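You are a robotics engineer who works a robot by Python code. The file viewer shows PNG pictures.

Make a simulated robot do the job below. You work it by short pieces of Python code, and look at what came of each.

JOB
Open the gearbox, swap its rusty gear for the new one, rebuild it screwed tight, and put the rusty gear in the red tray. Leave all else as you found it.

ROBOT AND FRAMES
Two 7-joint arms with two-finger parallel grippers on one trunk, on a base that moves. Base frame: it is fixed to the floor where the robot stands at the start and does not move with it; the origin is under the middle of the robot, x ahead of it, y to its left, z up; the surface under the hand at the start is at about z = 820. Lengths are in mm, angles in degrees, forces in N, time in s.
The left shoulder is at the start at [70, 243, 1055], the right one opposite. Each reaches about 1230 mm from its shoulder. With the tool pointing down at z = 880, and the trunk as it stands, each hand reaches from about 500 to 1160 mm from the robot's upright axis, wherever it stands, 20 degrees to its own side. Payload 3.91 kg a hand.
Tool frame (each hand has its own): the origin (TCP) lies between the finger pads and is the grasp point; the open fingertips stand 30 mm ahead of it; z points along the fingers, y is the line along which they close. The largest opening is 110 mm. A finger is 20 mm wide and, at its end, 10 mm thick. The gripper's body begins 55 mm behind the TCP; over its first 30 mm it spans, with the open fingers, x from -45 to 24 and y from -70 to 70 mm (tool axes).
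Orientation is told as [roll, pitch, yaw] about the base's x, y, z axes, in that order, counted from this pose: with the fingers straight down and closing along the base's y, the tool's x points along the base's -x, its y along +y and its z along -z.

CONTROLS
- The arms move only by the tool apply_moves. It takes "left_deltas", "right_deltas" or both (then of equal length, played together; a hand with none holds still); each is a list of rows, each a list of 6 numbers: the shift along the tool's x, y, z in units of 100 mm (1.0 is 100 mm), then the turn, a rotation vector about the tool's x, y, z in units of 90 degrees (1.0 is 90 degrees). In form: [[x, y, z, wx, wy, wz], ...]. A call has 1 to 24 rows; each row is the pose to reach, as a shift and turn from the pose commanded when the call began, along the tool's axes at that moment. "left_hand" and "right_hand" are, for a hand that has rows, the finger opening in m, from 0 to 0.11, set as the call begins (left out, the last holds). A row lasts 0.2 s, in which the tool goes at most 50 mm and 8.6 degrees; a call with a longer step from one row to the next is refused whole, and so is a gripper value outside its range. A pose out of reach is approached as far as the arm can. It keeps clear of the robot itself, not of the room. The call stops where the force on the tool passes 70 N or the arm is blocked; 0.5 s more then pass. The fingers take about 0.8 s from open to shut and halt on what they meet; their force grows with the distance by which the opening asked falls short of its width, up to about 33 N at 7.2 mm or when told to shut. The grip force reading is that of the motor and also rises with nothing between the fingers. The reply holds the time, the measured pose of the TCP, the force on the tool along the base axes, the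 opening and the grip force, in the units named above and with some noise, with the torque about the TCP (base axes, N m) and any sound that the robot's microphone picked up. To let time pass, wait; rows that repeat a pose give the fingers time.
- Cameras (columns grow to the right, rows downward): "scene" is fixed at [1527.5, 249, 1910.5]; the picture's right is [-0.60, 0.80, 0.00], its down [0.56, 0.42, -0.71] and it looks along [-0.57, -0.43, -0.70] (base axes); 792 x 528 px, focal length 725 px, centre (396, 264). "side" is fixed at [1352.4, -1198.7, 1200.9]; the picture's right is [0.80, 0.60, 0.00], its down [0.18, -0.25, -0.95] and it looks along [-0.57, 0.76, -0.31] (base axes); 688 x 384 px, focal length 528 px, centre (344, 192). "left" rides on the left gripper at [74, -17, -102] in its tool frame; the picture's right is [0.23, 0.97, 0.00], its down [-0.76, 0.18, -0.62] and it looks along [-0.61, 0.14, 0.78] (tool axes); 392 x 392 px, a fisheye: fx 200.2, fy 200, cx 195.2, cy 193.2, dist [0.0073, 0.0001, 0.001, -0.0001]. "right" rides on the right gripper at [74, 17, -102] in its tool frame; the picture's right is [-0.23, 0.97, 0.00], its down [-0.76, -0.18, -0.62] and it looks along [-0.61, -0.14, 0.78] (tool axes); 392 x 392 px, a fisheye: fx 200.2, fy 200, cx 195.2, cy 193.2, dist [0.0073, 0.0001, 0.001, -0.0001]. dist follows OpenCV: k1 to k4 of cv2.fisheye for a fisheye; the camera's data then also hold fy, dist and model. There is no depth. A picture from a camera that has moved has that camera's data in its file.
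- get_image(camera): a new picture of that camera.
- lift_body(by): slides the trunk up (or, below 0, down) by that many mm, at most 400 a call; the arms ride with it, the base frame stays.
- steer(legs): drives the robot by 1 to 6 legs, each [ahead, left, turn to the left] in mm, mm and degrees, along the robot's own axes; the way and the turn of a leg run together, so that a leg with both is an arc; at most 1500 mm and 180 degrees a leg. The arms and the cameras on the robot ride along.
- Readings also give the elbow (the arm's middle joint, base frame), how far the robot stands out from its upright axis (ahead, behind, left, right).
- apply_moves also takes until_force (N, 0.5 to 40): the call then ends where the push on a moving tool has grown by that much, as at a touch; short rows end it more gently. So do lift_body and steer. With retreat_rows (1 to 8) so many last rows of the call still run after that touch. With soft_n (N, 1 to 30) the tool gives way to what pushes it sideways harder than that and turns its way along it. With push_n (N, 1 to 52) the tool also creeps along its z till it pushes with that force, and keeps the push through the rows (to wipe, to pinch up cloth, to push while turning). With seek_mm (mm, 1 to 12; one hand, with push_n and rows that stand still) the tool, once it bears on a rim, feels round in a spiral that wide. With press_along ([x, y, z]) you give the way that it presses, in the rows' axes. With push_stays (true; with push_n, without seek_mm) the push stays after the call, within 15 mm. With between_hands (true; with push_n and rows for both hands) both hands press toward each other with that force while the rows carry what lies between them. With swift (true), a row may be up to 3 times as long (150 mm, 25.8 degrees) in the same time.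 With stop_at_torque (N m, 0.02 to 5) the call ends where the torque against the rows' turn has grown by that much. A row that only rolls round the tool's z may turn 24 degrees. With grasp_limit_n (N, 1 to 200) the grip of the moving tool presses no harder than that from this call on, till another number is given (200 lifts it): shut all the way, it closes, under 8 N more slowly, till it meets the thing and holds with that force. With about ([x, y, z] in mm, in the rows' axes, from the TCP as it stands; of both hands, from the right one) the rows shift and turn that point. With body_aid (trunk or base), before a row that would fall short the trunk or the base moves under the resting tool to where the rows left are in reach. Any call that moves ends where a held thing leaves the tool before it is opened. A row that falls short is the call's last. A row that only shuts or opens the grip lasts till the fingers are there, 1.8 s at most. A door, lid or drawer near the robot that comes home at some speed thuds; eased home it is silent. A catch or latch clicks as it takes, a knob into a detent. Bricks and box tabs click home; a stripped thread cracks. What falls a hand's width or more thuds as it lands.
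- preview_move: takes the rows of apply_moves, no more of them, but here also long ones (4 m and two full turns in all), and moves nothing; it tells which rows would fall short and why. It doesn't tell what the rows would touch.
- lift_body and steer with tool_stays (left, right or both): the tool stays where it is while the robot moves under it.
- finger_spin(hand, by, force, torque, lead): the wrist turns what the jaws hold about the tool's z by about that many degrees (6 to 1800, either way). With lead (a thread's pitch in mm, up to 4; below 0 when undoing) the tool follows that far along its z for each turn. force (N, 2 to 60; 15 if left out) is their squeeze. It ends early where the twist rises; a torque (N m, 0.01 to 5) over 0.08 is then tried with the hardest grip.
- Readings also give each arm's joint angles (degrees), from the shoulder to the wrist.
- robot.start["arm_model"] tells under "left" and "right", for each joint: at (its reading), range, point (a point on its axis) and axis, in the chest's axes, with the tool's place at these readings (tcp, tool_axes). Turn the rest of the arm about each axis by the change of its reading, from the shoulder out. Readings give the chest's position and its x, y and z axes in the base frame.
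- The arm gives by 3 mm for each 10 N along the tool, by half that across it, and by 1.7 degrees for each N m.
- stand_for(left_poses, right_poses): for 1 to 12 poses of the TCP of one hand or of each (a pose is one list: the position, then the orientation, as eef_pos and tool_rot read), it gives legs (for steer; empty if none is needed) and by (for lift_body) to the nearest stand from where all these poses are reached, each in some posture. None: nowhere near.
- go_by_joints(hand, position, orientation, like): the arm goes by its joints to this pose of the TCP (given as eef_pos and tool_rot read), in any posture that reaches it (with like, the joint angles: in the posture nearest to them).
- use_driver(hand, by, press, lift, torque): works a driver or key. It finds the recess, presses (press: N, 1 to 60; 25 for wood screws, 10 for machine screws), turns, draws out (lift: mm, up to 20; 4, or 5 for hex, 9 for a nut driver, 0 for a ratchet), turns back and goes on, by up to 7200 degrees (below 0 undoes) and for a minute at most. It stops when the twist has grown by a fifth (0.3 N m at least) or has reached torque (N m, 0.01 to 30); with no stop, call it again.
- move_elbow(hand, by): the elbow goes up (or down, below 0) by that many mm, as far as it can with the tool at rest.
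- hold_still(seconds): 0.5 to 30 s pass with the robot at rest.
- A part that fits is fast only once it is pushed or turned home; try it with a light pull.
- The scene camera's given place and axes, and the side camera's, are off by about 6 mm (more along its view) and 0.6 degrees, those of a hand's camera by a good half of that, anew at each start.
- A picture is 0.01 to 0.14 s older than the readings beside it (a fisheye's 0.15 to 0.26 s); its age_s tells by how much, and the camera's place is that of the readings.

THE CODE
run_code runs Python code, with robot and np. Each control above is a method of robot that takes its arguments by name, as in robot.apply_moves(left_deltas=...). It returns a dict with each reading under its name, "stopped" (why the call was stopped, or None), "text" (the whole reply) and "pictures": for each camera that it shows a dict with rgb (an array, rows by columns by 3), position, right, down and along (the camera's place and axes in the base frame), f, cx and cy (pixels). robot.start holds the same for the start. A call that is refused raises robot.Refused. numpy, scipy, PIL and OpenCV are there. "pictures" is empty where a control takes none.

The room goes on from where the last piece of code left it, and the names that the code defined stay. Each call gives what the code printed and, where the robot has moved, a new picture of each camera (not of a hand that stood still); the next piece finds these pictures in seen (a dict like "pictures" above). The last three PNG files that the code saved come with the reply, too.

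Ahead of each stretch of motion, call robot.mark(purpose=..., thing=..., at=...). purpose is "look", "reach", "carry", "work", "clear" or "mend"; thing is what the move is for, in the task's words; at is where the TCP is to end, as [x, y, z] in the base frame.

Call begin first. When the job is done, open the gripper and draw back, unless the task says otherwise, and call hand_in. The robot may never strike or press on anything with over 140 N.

Request:
begin()

```text
The code runs in /workdir/runs/start0.
time_s: 0.0
left_eef_pos: [846.2, 122.7, 1066.8]
left_tool_rot: [0.1, 0.2, 0.0]
left_wrist_force: [-0.2, -0.7, -0.4]
left_moment: [-0.02, -0.01, 0.0]
left_finger_gap: 110.0
left_grasp_force: 0.0
left_joint angles: [87.4, 29.7, -62.9, 87.9, 86.1, -115.4, 56.6]
left_elbow: [552.9, 482.0, 1049.8]
right_eef_pos: [539.3, -482.4, 1085.8]
right_tool_rot: [0.0, 0.1, 0.1]
right_wrist_force: [-0.4, -0.4, 0.5]
right_moment: [0.0, 0.01, -0.01]
right_finger_gap: 110.0
right_grasp_force: 0.1
right_joint angles: [80.2, 80.5, -50.7, 123.0, -74.7, 115.2, -134.7]
right_elbow: [188.5, -769.4, 1061.0]
trunk travel left (down, up): [-500.0, 440.0]
robot x, y, heading: [-4.9, 0.3, 0.3]
stands out: [910.0, 270.0, 577.0, 863.0]
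chest position: [10.6, -3.8, 1054.9]
chest axes: [[1.0, 0.0, -0.0087], [0.0, 1.0, 0.0027], [0.0087, -0.0027, 1.0]]
at 0 s; pictures: scene, right, left, side
```

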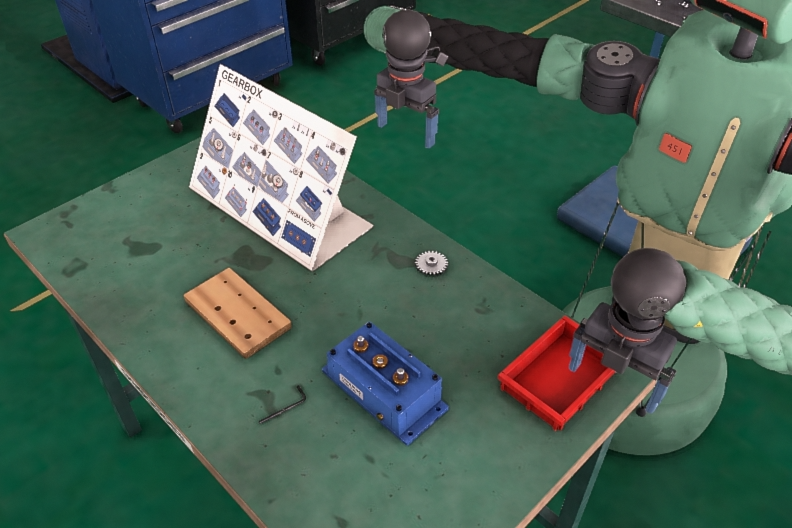

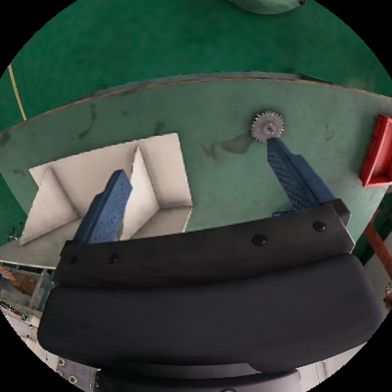

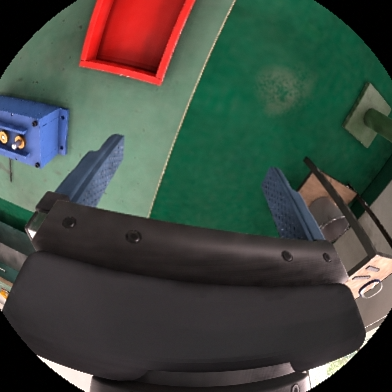

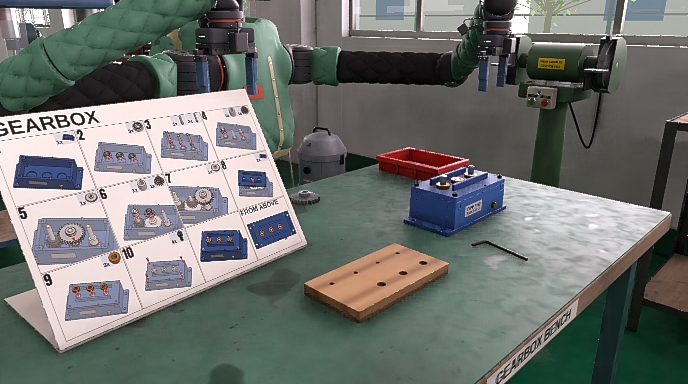

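```python
import cv2, os
from PIL import Image
print(robot.start.keys())
P=robot.start['pictures']
for k,v in P.items():
    print(k,{a:(b if a!='rgb' else b.shape) for a,b in v.items()})
def crop(p,box,s,name):
    im=p['rgb'] if isinstance(p,dict) else p
    x0,y0,x1,y1=box
    c=cv2.resize(np.ascontiguousarray(im[y0:y1,x0:x1]),None,fx=s,fy=s,interpolation=cv2.INTER_CUBIC)
    Image.fromarray(c).save(name)
crop(P['side'],(0,80,330,360),4,'a.png')
crop(P['scene'],(180,55,380,280),5,'b.png')
crop(P['scene'],(240,300,470,460),6,'c.png')
print(robot.start['arm_model'])
print([a for a in dir(robot) if not a.startswith('_')])
```

```text
dict_keys(['stopped', 'text', 'time_s', 'left_eef_pos', 'left_tool_rot', 'left_wrist_force', 'left_moment', 'left_finger_gap', 'left_grasp_force', 'left_joint angles', 'left_elbow', 'right_eef_pos', 'right_tool_rot', 'right_wrist_force', 'right_moment', 'right_finger_gap', 'right_grasp_force', 'right_joint angles', 'right_elbow', 'trunk travel left (down, up)', 'robot x, y, heading', 'stands out', 'chest position', 'chest axes', 'pictures', 'arm_model'])
scene {'position': array([1527.5,  249. , 1910.5]), 'right': array([-0.602 ,  0.7985,  0.    ]), 'down': array([ 0.5616,  0.4234, -0.7109]), 'along': array([-0.5676, -0.428 , -0.7033]), 'f': 725.3, 'cx': 396.0, 'cy': 264.0, 'age_s': 0.053, 'rgb': (528, 792, 3)}
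right {'position': array([ 465.9, -462.9, 1186.7]), 'right': array([2.270e-01, 9.739e-01, 3.000e-04]), 'down': array([ 0.7626, -0.1779,  0.6219]), 'along': array([ 0.6057, -0.1409, -0.7831]), 'f': 200.2, 'cx': 195.2, 'cy': 193.2, 'fy': 200.0, 'dist': array([ 0.0073,  0.0001,  0.001 , -0.0001]), 'model': 'fisheye', 'age_s': 0.233, 'rgb': (392, 392, 3)}
left {'position': array([ 770.6,  105. , 1168.7]), 'right': array([-0.2263,  0.9741,  0.0013]), 'down': array([0.7616, 0.176 , 0.6238]), 'along': array([ 0.6074,  0.142 , -0.7817]), 'f': 200.2, 'cx': 195.2, 'cy': 193.2, 'fy': 200.0, 'dist': array([ 0.0073,  0.0001,  0.001 , -0.0001]), 'model': 'fisheye', 'age_s': 0.222, 'rgb': (392, 392, 3)}
side {'position': array([ 1352.4, -1198.7,  1200.9]), 'right': array([0.8033, 0.5955, 0.    ]), 'down': array([ 0.1824, -0.246 , -0.952 ]), 'along': array([-0.5669,  0.7648, -0.3062]), 'f': 527.5, 'cx': 344.0, 'cy': 192.0, 'age_s': 0.035, 'rgb': (384, 688, 3)}
{'left': {'at': [87.39, 29.73, -62.87, 87.87, 86.09, -115.4, 56.64], 'range': [[-66.0, 170.0], [-23.0, 147.0], [-147.0, 147.0], [2.0, 144.0], [-164.0, 164.0], [-115.0, 115.0], [-172.0, 172.0]], 'point': [[60.8, 158.7, 0.9], [60.8, 245.3, 0.6], [201.6, 325.7, -4.8], [547.1, 484.8, -1.0], [656.9, 384.0, 67.4], [823.2, 128.5, 216.8], [824.1, 128.3, 161.8]], 'axis': [[0.0, -1.0, 0.0027], [0.0369, 0.0027, 0.9993], [-0.8678, -0.4957, 0.0333], [0.1932, -0.3984, -0.8966], [-0.4898, 0.7527, -0.44], [-0.835, -0.5501, -0.0115], [-0.0164, 0.0039, 0.9999]], 'slides': [False, False, False, False, False, False, False], 'tcp': [826.3, 127.7, 26.8], 'tool_axes': [[-0.9999, -0.0003, -0.0164], [-0.0002, 1.0, -0.0039], [0.0164, -0.0039, -0.9999]]}, 'right': {'at': [80.19, 80.53, -50.71, 122.96, -74.68, 115.22, -134.72], 'range': [[-66.0, 170.0], [-23.0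, 147.0], [-147.0, 147.0], [2.0, 144.0], [-164.0, 164.0], [-115.0, 115.0], [-172.0, 172.0]], 'point': [[60.8, -153.1, 1.7], [60.8, -239.7, 1.9], [87.1, -399.7, -2.0], [180.4, -768.4, 7.5], [303.3, -693.5, 86.1], [517.1, -474.7, 233.3], [518.0, -475.0, 178.3]], 'axis': [[0.0, -1.0, 0.0027], [-0.1618, -0.0026, -0.9868], [0.1624, -0.9864, -0.024], [-0.4912, -0.1019, 0.8651], [0.6298, 0.6446, 0.4335], [-0.7102, 0.7039, -0.0149], [0.0164, -0.0046, -0.9999]], 'slides': [False, False, False, False, False, False, False], 'tcp': [520.2, -475.6, 43.3], 'tool_axes': [[-0.9999, 0.0004, -0.0164], [0.0005, 1.0, -0.0046], [0.0164, -0.0046, -0.9999]]}}
['Refused', 'start']
at 0 s; pictures: a.png, b.png, c.png
```

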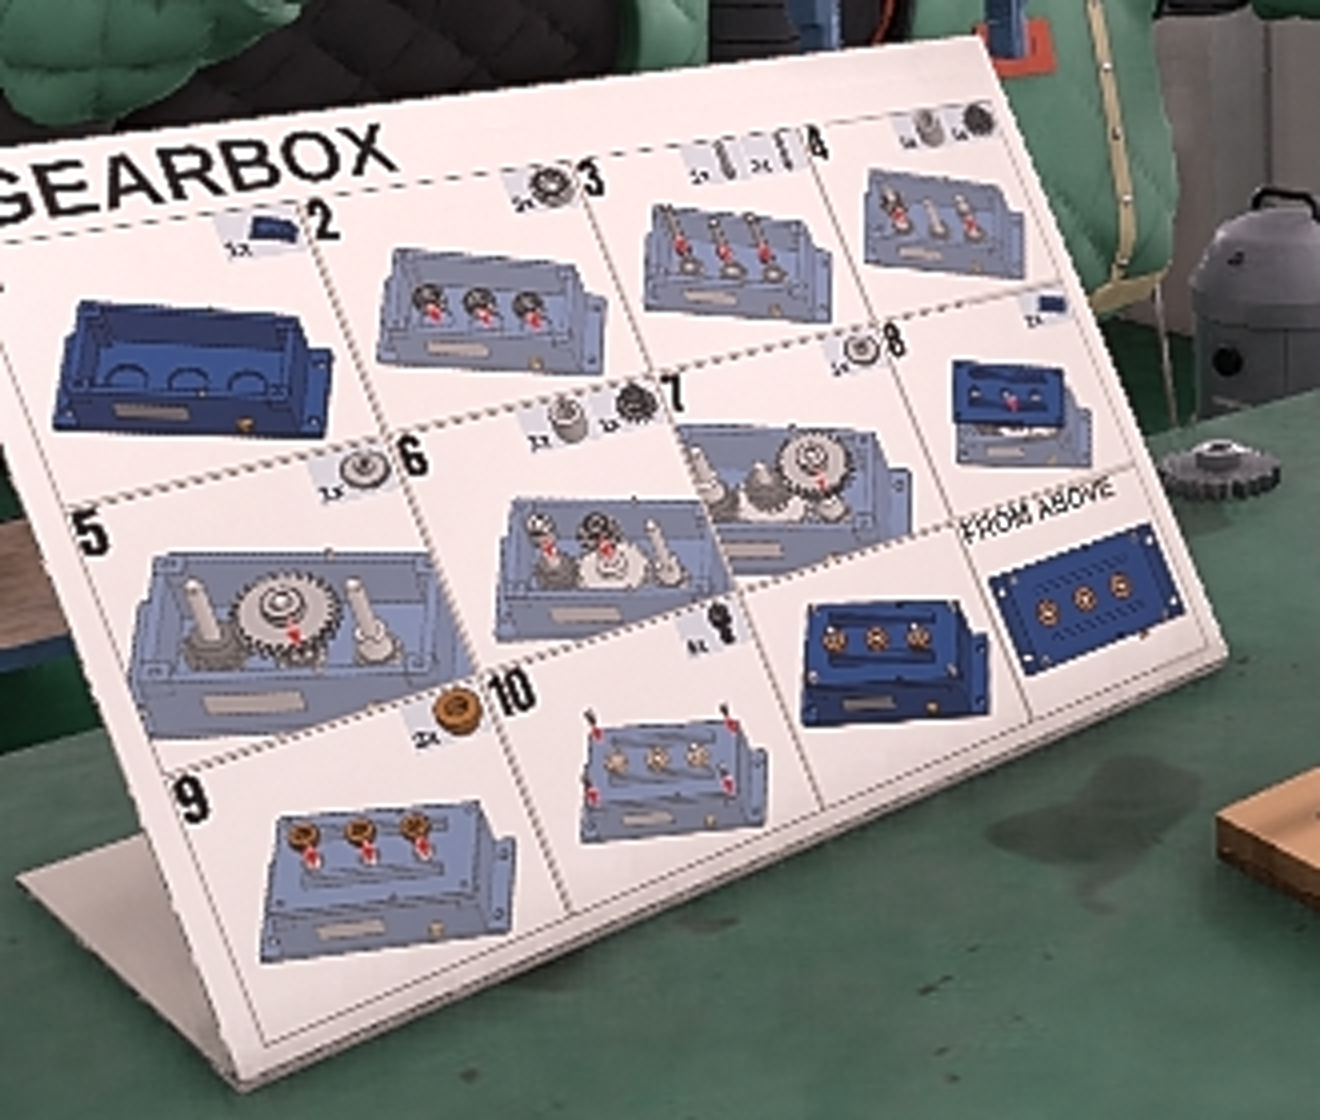

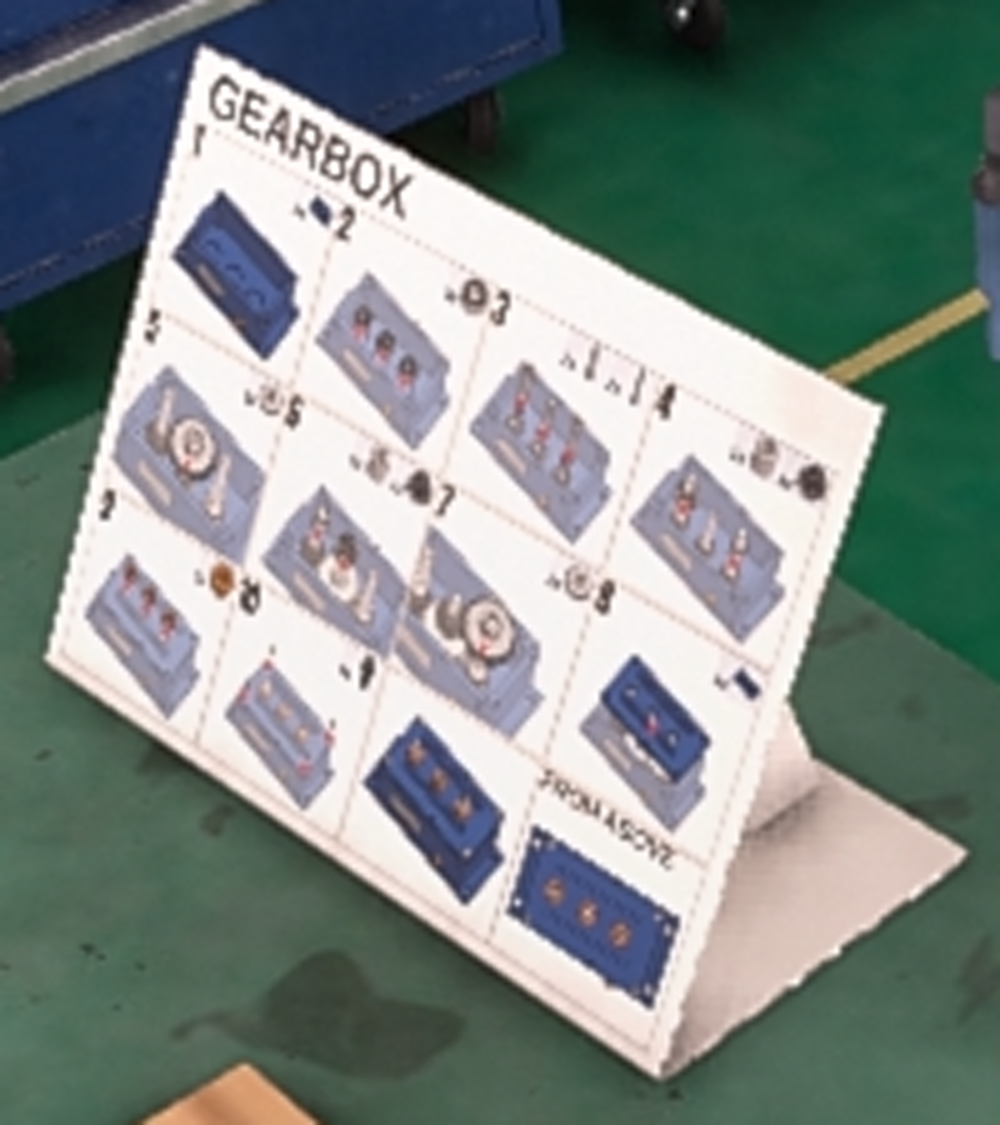

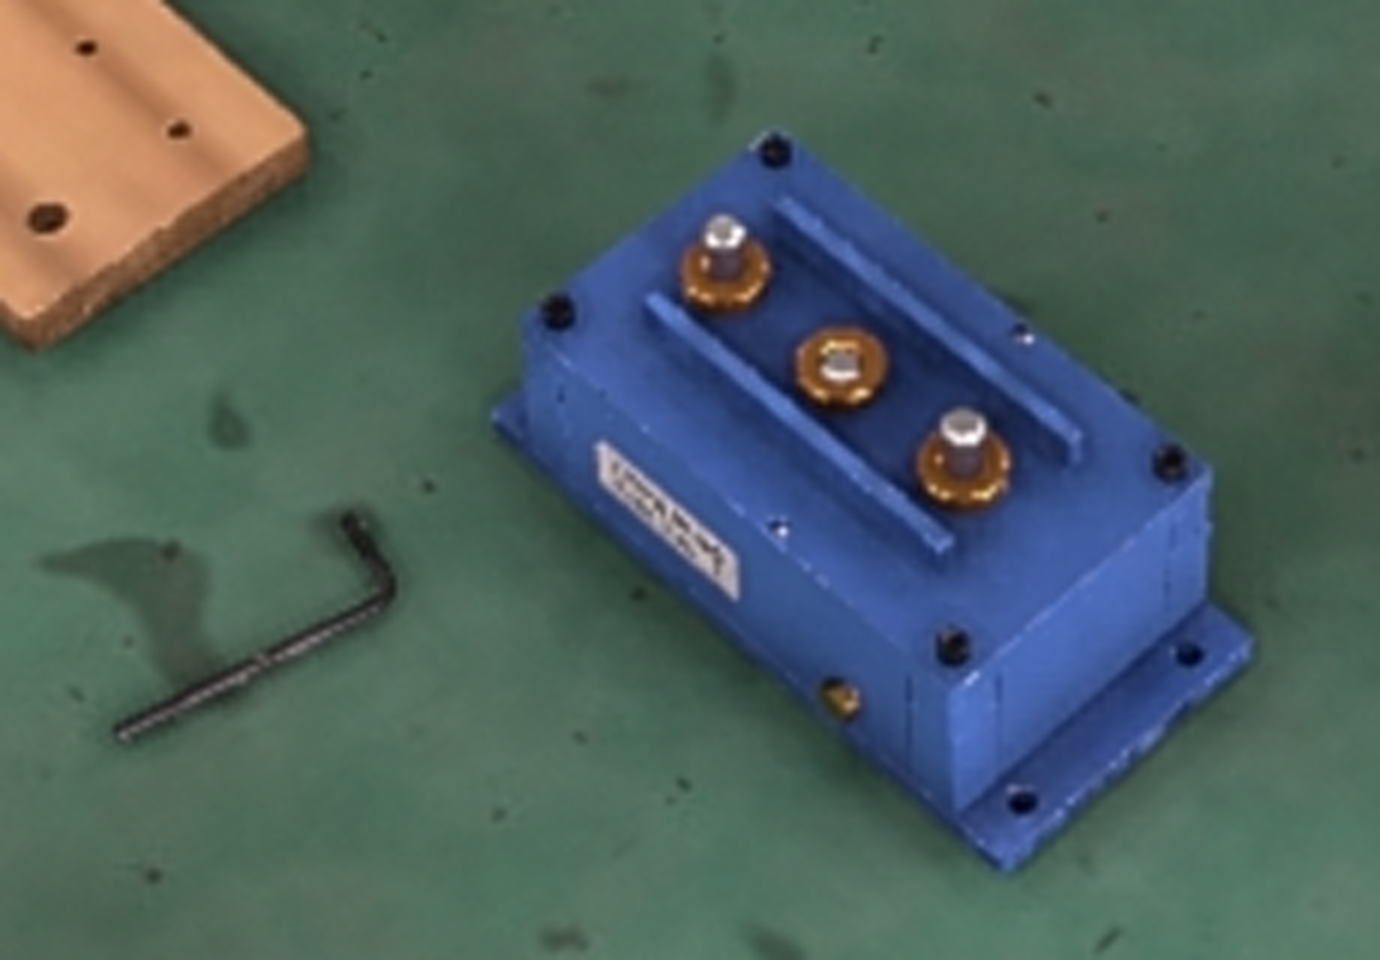

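```python
from scipy.spatial.transform import Rotation as Rot
def avg(cam,n=8):
    ims=[];p=None
    for i in range(n):
        r=robot.get_image(camera=cam)
        p=r['pictures'][cam]
        ims.append(p['rgb'].astype(np.float32))
    p=dict(p); p['rgb']=np.clip(np.mean(ims,0),0,255).astype(np.uint8); p['stack']=ims
    return p
r=robot.get_image(camera='scene'); print(r['text']); print(r.keys())
S0=avg('scene'); D0=avg('side')
print(np.std(S0['stack'],0).mean(), np.std(D0['stack'],0).mean())
def ray(p,u,v):
    if p.get('model')=='fisheye':
        x=(u-p['cx'])/p['f']; y=(v-p['cy'])/p['fy']
        td=np.hypot(x,y); th=td; k=p['dist']
        for i in range(10):
            th=td/(1+k[0]*th**2+k[1]*th**4+k[2]*th**6+k[3]*th**8)
        s=np.sin(th)/td if td>1e-9 else 1
        d=p['right']*x*s+p['down']*y*s+p['along']*np.cos(th)
    else:
        d=p['right']*(u-p['cx'])/p['f']+p['down']*(v-p['cy'])/p['f']+p['along']
    return d/np.linalg.norm(d)
def proj(p,X):
    d=np.asarray(X,float)-p['position']
    x,y,z=d@p['right'],d@p['down'],d@p['along']
    if p.get('model')=='fisheye':
        r=np.hypot(x,y); th=np.arctan2(r,z); k=p['dist']
        td=th*(1+k[0]*th**2+k[1]*th**4+k[2]*th**6+k[3]*th**8)
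        return np.array([p['cx']+p['f']*td*x/r,p['cy']+p['fy']*td*y/r]).T
    return np.array([p['cx']+p['f']*x/z,p['cy']+p['f']*y/z]).T
def onz(p,u,v,z):
    d=ray(p,u,v); return p['position']+d*(z-p['position'][2])/d[2]
def tri(obs):
    A=np.zeros((3,3));b=np.zeros(3)
    for p,u,v in obs:
        d=ray(p,u,v); M=np.eye(3)-np.outer(d,d); A+=M; b+=M@p['position']
    X=np.linalg.solve(A,b)
    return X,[np.round(proj(p,X)-[u,v],1) for p,u,v in obs]
def zoom(p,box,s,name,grid=10,pts=None,gain=1.0,gamma=1.0):
    im=p['rgb'] if isinstance(p,dict) else p
    x0,y0,x1,y1=box
    c=cv2.resize(np.ascontiguousarray(im[y0:y1,x0:x1]),None,fx=s,fy=s,interpolation=cv2.INTER_CUBIC)
    if gain!=1 or gamma!=1: c=np.clip(255*(c/255.)**gamma*gain,0,255).astype(np.uint8)
    c=np.ascontiguousarray(c)
    if grid:
        for x in range((x0+grid-1)//grid*grid,x1,grid):
            X=int((x-x0+.5)*s); cv2.line(c,(X,0),(X,8),(255,255,0),1); cv2.putText(c,str(x),(X-12,20),0,0.4,(255,255,0),1)
            for y in range((y0+grid-1)//grid*grid,y1,grid):
                Y=int((y-y0+.5)*s); cv2.circle(c,(X,Y),1,(255,255,0),-1)
        for y in range((y0+grid-1)//grid*grid,y1,grid):
            Y=int((y-y0+.5)*s); cv2.line(c,(0,Y),(8,Y),(255,255,0),1); cv2.putText(c,str(y),(10,Y+4),0,0.4,(255,255,0),1)
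    if pts is not None:
        for u,v in pts:
            X=int(round((u-x0+.5)*s));Y=int(round((v-y0+.5)*s)); cv2.drawMarker(c,(X,Y),(255,0,255),cv2.MARKER_CROSS,9,1)
    if name: Image.fromarray(c).save(name)
    return c
zoom(D0,(390,150,540,270),9,'a.png')
zoom(D0,(285,175,460,330),7,'b.png')
zoom(S0,(175,235,460,370),5,'c.png')
```

```text
taken
dict_keys(['stopped', 'text', 'taken', 'pictures'])
0.68986833 0.6817558
at 0 s; pictures: a.png, b.png, c.png
```

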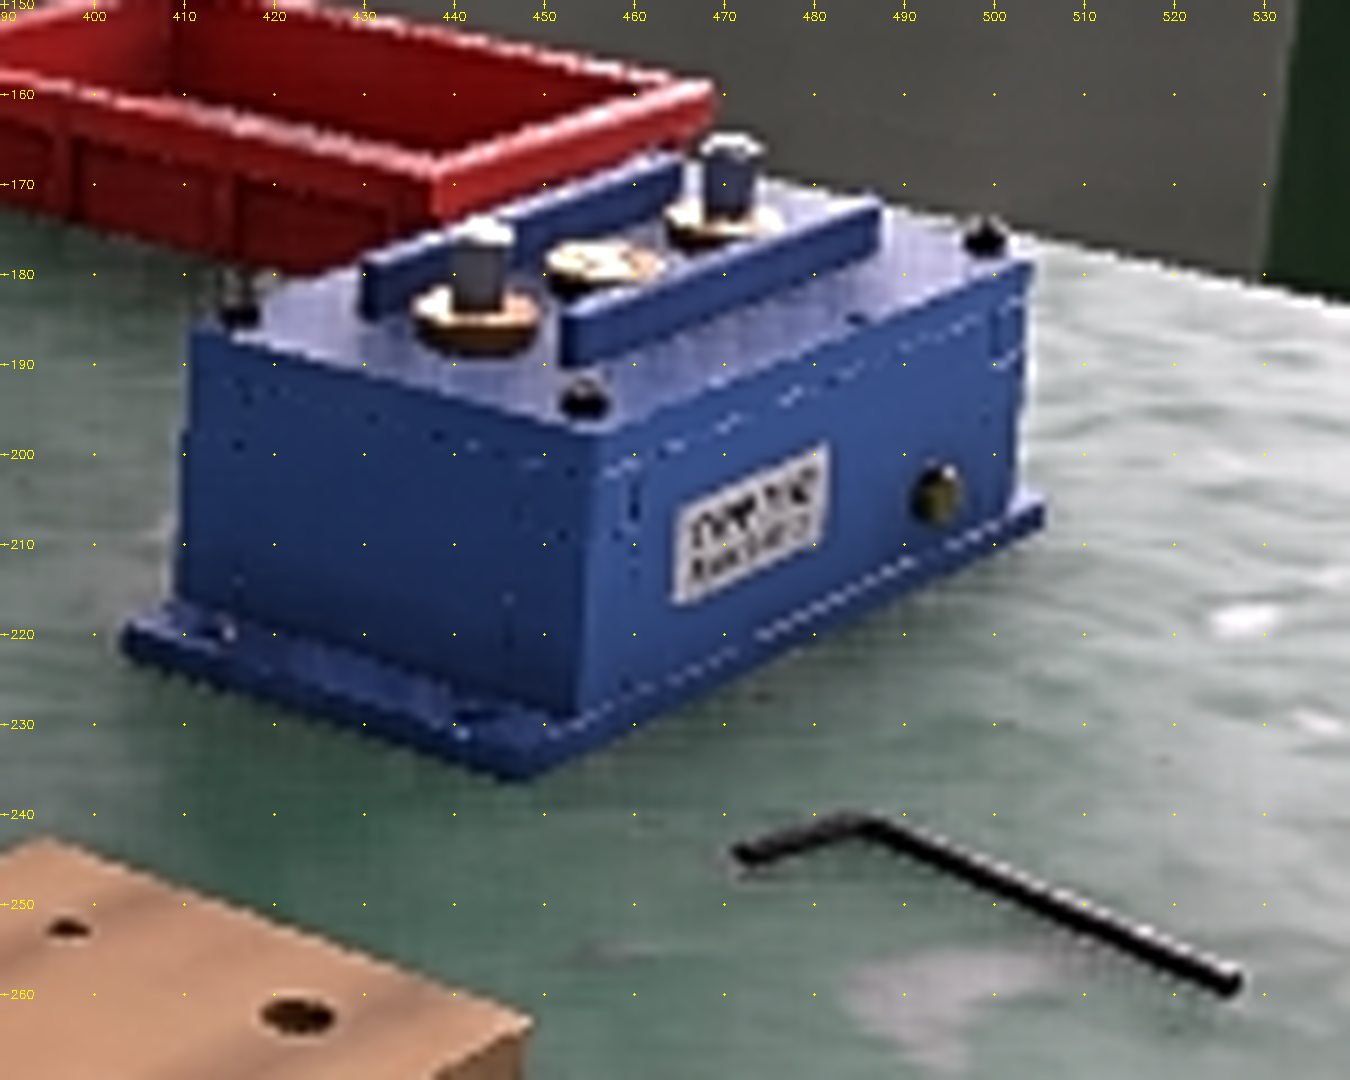

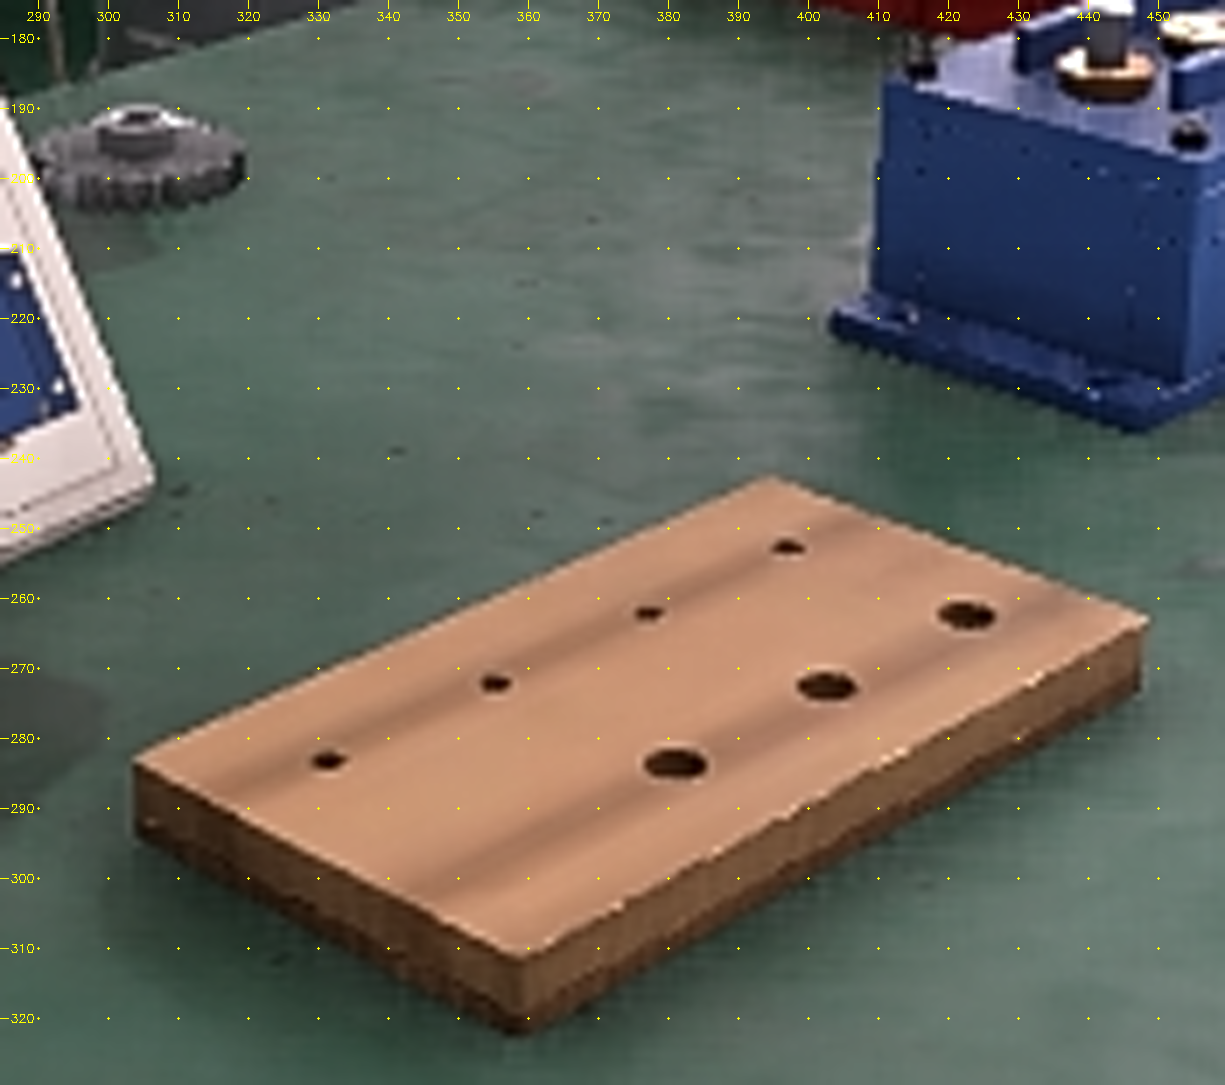

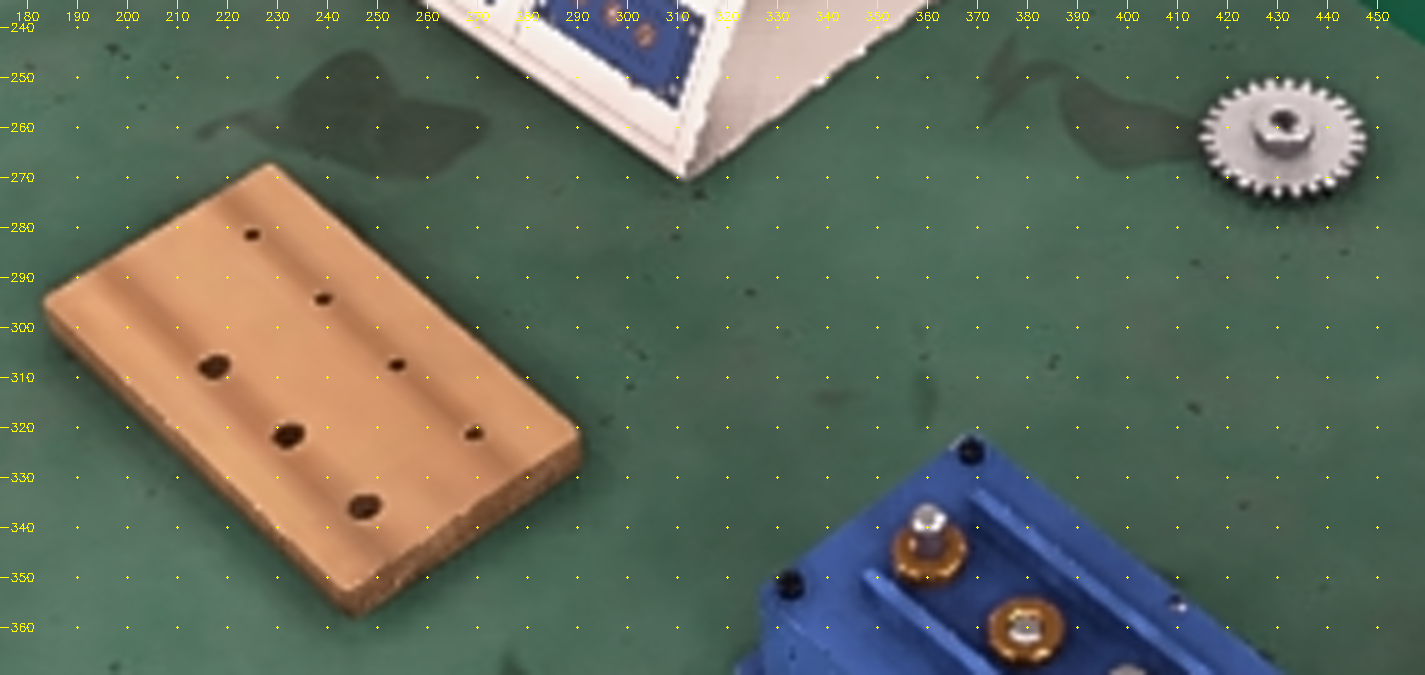

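```python
zoom(S0,(310,310,460,455),8,'a.png')
zoom(S0,(250,375,320,435),14,'b.png')
pairs={
'scrA(-x,-y)':((368.7,324.6),(416,183.5)),
'scrB(+x,-y)':((332.6,351.3),(454.5,193.5)),
'scrC(+x,+y)':((398.3,407.2),(499,176)),
'shaft1':((360.2,337.8),(443,175.5)),
'shaft3':((400.2,370.3),(470.5,165.7)),
'shaft2':((379.7,360.2),(456.5,178.3)),
'keylong':((259.8,422),(527,259)),
'keyshort':((298,386),(471.5,244.5)),
'keybend':((305,398.5),(485,241)),
'h1':((225,281.3),(331.4,283.2)),'h2':((239.2,294.3),(355.4,272.1)),'h3':((254,307.5),(377.3,262)),'h4':((269.4,321.2),(397,252.6)),
'H1':((217.5,307.8),(381,283.5)),'H2':((232.3,321.6),(402.7,272.6)),'H3':((247.5,335.8),(422.6,262.4)),
'gear':((431.2,258.8),(304.5,191.3)),
}
for k,(a,b) in pairs.items():
    X,e=tri([(S0,*a),(D0,*b)]); print(k,X.round(1),e)
```

```text
scrA(-x,-y) [ 869.5 -310.6  898.3] [array([-0.4,  1.3]), array([-0.9, -0.9])]
scrB(+x,-y) [ 957.1 -322.8  898.2] [array([-0.7,  1.8]), array([-1.4, -1.2])]
scrC(+x,+y) [ 980.8 -160.1  898.3] [array([-0.8,  1.8]), array([-1.2, -0.9])]
shaft1 [ 916.8 -291.7  919.1] [array([-0.7,  1.8]), array([-1.3, -1.1])]
shaft3 [ 930.9 -193.2  919.5] [array([-0.6,  1.6]), array([-1.1, -0.9])]
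shaft2 [ 924.1 -242.5  902.5] [array([-0.5,  1.3]), array([-0.9, -0.8])]
keylong [1112.4 -364.5  823.8] [array([-1.7,  2.7]), array([-2.8, -1.8])]
keyshort [1014.  -363.3  823.6] [array([-0.9,  1.9]), array([-1.7, -1.3])]
keybend [1027.2 -334.5  824.1] [array([-1.1,  2. ]), array([-1.8, -1.3])]
h1 [ 918.7 -650.2  838.3] [array([-0.8,  2.1]), array([-2.2, -2.1])]
h2 [ 926.9 -600.6  838.7] [array([-0.8,  2. ]), array([-2. , -1.9])]
h3 [ 934.7 -551.2  839.1] [array([-0.8,  2. ]), array([-2. , -1.8])]
h4 [ 941.9 -502.1  839.2] [array([-0.8,  1.9]), array([-1.8, -1.6])]
H1 [ 978.5 -608.6  838.7] [array([-0.9,  2. ]), array([-2.2, -2. ])]
H2 [ 986.1 -559.1  838.8] [array([-0.9,  2. ]), array([-2.1, -1.8])]
H3 [ 993.7 -509.9  839.1] [array([-1.,  2.]), array([-2. , -1.7])]
gear [ 611.3 -349.5  842.8] [array([-0.2,  1. ]), array([-0.6, -0.7])]
at 0 s; pictures: a.png, b.png
```

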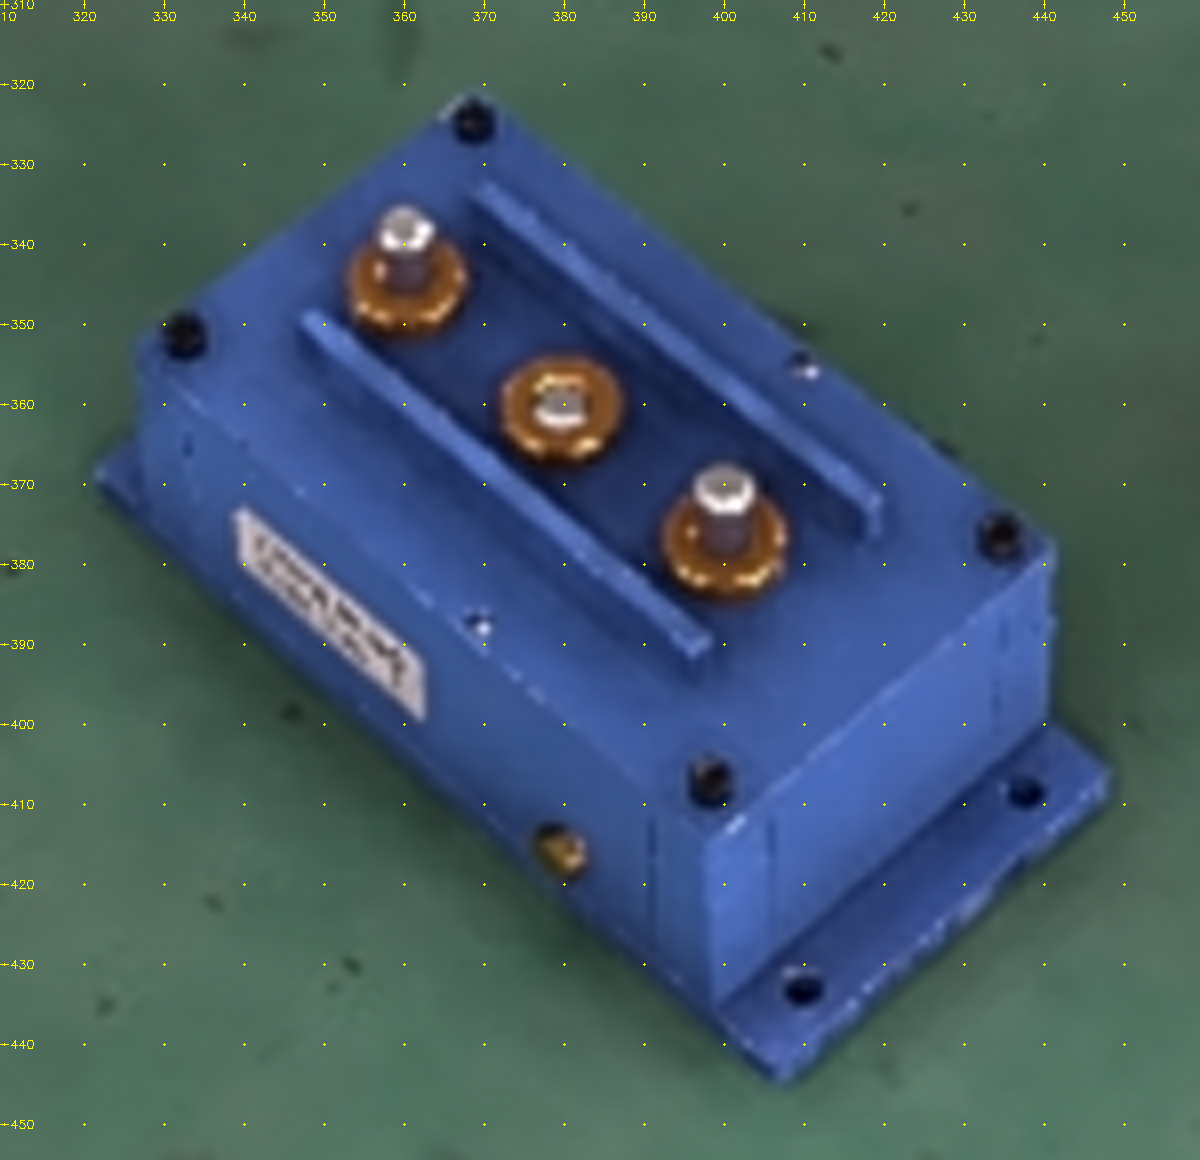

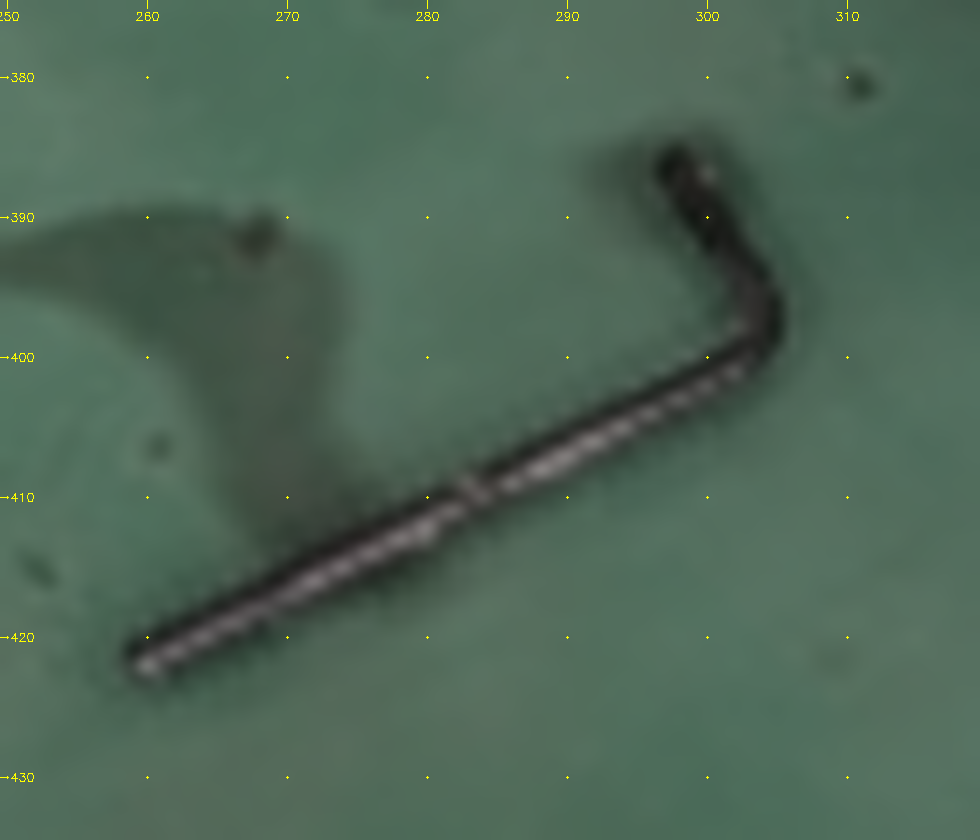

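```python
for k,(a,b) in {'boardTR':((356.5,136.5),(244.5,89)),'boardBR':((311.5,270.5),(306.5,244)),'boardBL':((189,187),(60.5,352)),
  'trayc1':((499,376),(437.5,167.5)),'trayc2':((561,419),(468.5,159))}.items():
    X,e=tri([(S0,*a),(D0,*b)]); print(k,X.round(1),e)
print('boardTL',onz(S0,220,64,1075))
print('foot',onz(S0,373,225.5,822))
for uv in [(5,234),(265,527),(515,527),(656,383),(560,310),(420,213),(198,137)]:
    print('table',uv,onz(S0,*uv,822).round())
for uv in [(499,376),(561,419),(565,317),(615,372)]:
    print('tray',uv,onz(S0,*uv,862).round())
for uv in [(183,295),(228,267),(291,321),(245,353)]:
    print('block',uv,onz(S0,*uv,839).round())
for uv in [(321.5,368),(407.5,442.5),(448.5,406)]:
    print('flange',uv,onz(S0,*uv,828).round())
for uv in [(326.5,353),(368.5,321),(441.5,378),(398.5,414.5),(434.7,376.3),(369.5,387.5),(410,355)]:
    print('cover',uv,onz(S0,*uv,893).round())
for uv in [(348.5,349),(397,389.5),(369.5,333),(418.5,372)]:
    print('rib',uv,onz(S0,*uv,904).round())
print('gear',onz(S0,414.3,262,833),onz(S0,448,262,833))
R0=avg('right');L0=avg('left')
zoom(R0,(230,90,310,170),10,'a.png')
zoom(L0,(0,80,100,190),9,'b.png')
zoom(S0,(405,240,460,285),18,'c.png')
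```

```text
boardTR [ 627.5 -526.6 1086.8] [array([-0. ,  0.9]), array([-0.6, -0.8])]
boardBR [ 777.9 -539.9  825.1] [array([-0.4,  1.4]), array([-1.2, -1.2])]
boardBL [ 742.5 -961.8  821.3] [array([-0.2,  1.9]), array([-2.6, -2.7])]
trayc1 [799.2 -71.4 865.7] [array([ 0. , -0.2]), array([0.1, 0.1])]
trayc2 [817.9  59.7 865.8] [array([-0.7,  2.1]), array([-1.1, -0.9])]
boardTL [ 578.17399219 -967.36945823 1075.        ]
foot [ 581.68330445 -529.14244346  822.        ]
table (5, 234) [ 1097. -1166.   822.]
table (265, 527) [1238. -225.  822.]
table (515, 527) [1003.   87.  822.]
table (656, 383) [610. 153. 822.]
table (560, 310) [556. -72. 822.]
table (420, 213) [ 483. -470.  822.]
table (198, 137) [  584. -1105.   822.]
tray (499, 376) [797. -72. 862.]
tray (561, 419) [811.  58. 862.]
tray (565, 317) [602. -44. 862.]
tray (615, 372) [665.  89. 862.]
block (183, 295) [ 992. -692.  839.]
block (228, 267) [ 881. -678.  839.]
block (291, 321) [ 912. -471.  839.]
block (245, 353) [1021. -486.  839.]
flange (321.5, 368) [ 956. -355.  828.]
flange (407.5, 442.5) [ 986. -134.  828.]
flange (448.5, 406) [ 883. -120.  828.]
cover (326.5, 353) [ 960. -333.  893.]
cover (368.5, 321) [ 857. -321.  893.]
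cover (441.5, 378) [ 882. -140.  893.]
cover (398.5, 414.5) [ 986. -154.  893.]
cover (434.7, 376.3) [ 886. -151.  893.]
cover (369.5, 387.5) [ 972. -226.  893.]
cover (410, 355) [ 874. -213.  893.]
rib (348.5, 349) [ 936. -302.  904.]
rib (397, 389.5) [ 953. -182.  904.]
rib (369.5, 333) [ 885. -295.  904.]
rib (418.5, 372) [ 902. -174.  904.]
gear [ 629.75560468 -379.3969163   833.        ] [ 586.78241746 -322.39676681  833.        ]
at 0 s; pictures: a.png, b.png, c.png
```

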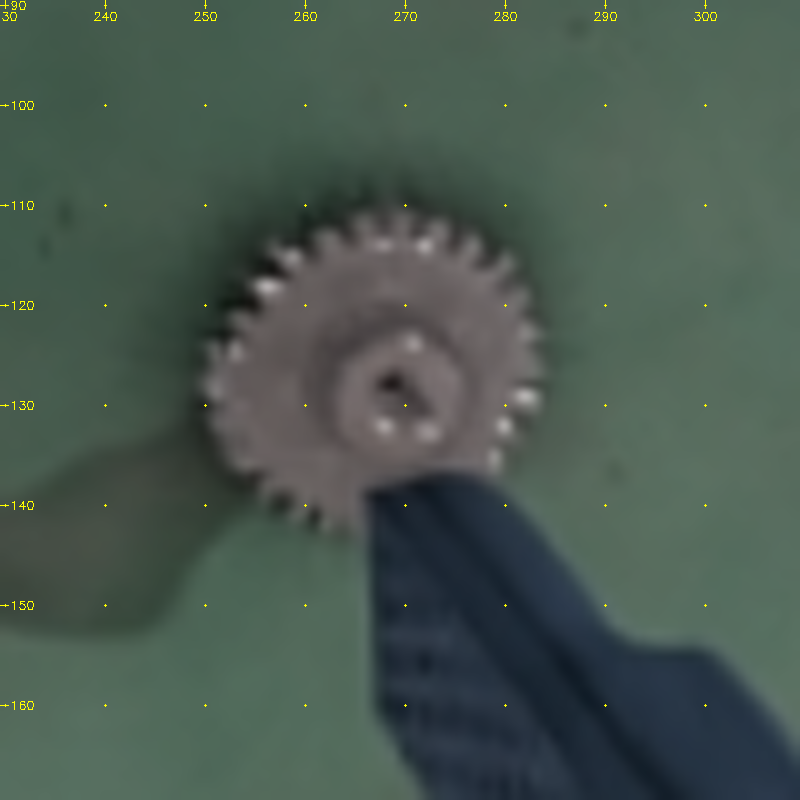

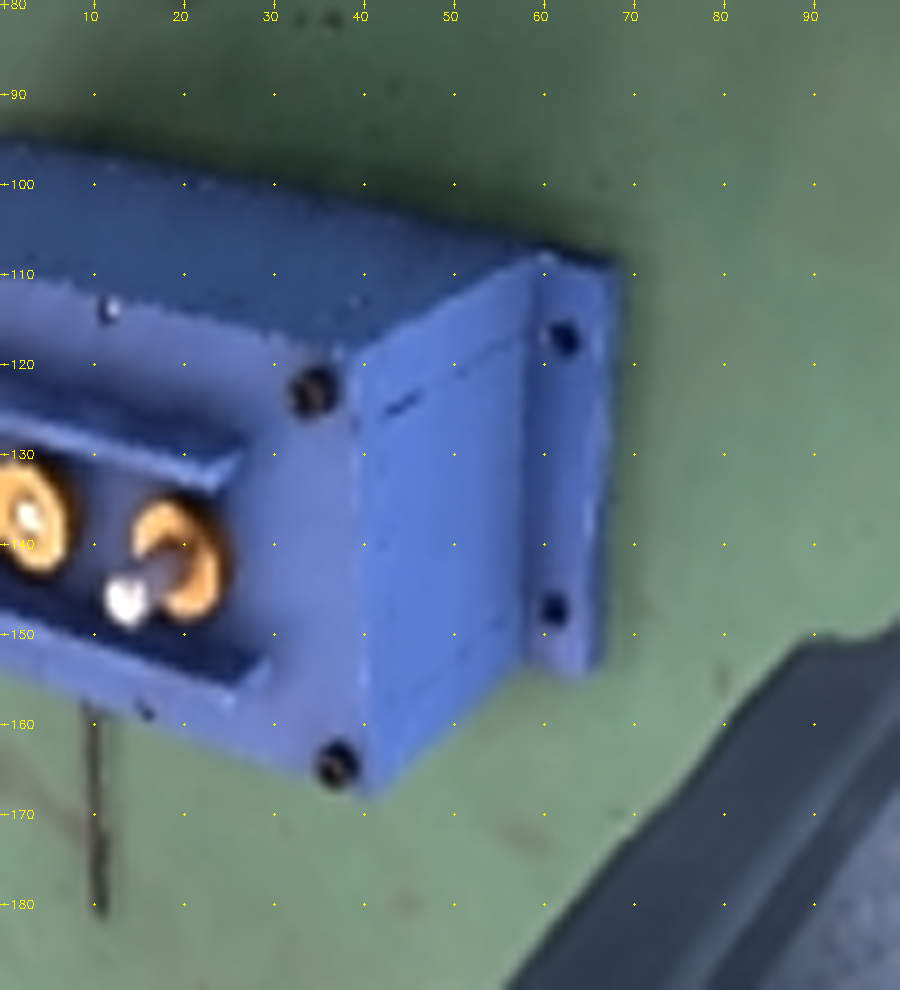

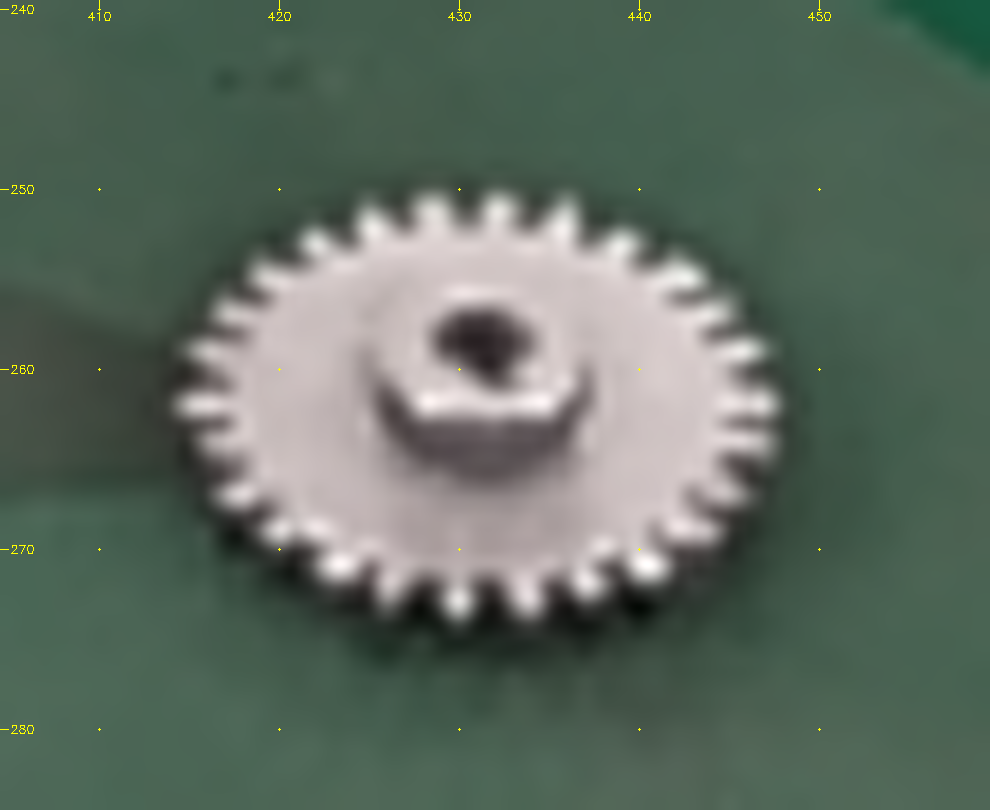

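```python
print([onz(S0,*uv,z).round() for uv,z in [((558,212),50),((612,255),50),((612,168),50),((660,25),900),((604,5),900),((650,452),60),((725,390),60)]])
RZ0=np.diag([-1.,1,-1])
def Rm(rpy): return Rot.from_euler('xyz',rpy,degrees=True).as_matrix()@RZ0
def rpy(R): return Rot.from_matrix(R@RZ0).as_euler('xyz',degrees=True)
def Ryaw(y): return Rm([0,0,y])
ST={'r':robot.start}
CMD={h:(np.array(robot.start[h+'_eef_pos'],float),Rm(robot.start[h+'_tool_rot'])) for h in('left','right')}
def meas(h,r=None):
    r=r or ST['r']; return np.array(r[h+'_eef_pos'],float),Rm(r[h+'_tool_rot'])
def show(r,hs=('left','right')):
    print('t',r['time_s'],'stopped',r['stopped'])
    for h in hs:
        print(' ',h,r[h+'_eef_pos'],r[h+'_tool_rot'],'F',r[h+'_wrist_force'],'M',r[h+'_moment'],'gap',r[h+'_finger_gap'],'g',r[h+'_grasp_force'])
        print('     q',r[h+'_joint angles'],'elb',r[h+'_elbow'])
def fk(h,q,r=None):
    r=r or ST['r']; m=robot.start['arm_model'][h]
    R=np.eye(3);t=np.zeros(3);pts=[]
    for i in range(7):
        p=np.array(m['point'][i]);a=np.array(m['axis'][i]);a=a/np.linalg.norm(a)
        pts.append(R@p+t)
        Ri=Rot.from_rotvec(a*np.radians(q[i]-m['at'][i])).as_matrix()
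        t=R@(p-Ri@p)+t;R=R@Ri
    C=np.array(r['chest axes']).T;c=np.array(r['chest position'])
    return C@(R@np.array(m['tcp'])+t)+c, C@R@np.array(m['tool_axes']).T, [C@p+c for p in pts]
for h in('left','right'):
    p,R,pts=fk(h,robot.start[h+'_joint angles']);print(p.round(1),rpy(R).round(1),np.round(pts))
print(robot.stand_for(left_poses=[[957,-323,990,0,0,-30],[870,-310,990,0,0,-30]],right_poses=[[1092,-357,851,0,0,-19],[919,-650,875,0,0,0],[611,-350,865,0,0,0]])['text'])
```

```text
[array([-590., -550.,   50.]), array([-492., -275.,   50.]), array([-980., -503.,   50.]), array([-566., -347.,  900.]), array([-588., -538.,  900.]), array([208., 168.,  60.]), array([-136.,  266.,   60.])]
[ 836.9  123.3 1074.8] [-0.  -0.4 -0.1] [[  71.  155. 1056.]
 [  71.  241. 1056.]
 [ 212.  322. 1049.]
 [ 558.  481. 1051.]
 [ 668.  380. 1118.]
 [ 835.  123. 1265.]
 [ 836.  123. 1210.]]
[ 531.2 -479.1 1092.4] [-0.1 -0.5  0. ] [[  71. -157. 1056.]
 [  71. -244. 1056.]
 [  98. -403. 1051.]
 [ 191. -772. 1059.]
 [ 315. -697. 1137.]
 [ 530. -479. 1282.]
 [ 530. -479. 1227.]]
legs: [[150.0, -225.0, 0.0]]
by: 0.0
at 0 s; pictures: scene, side
```

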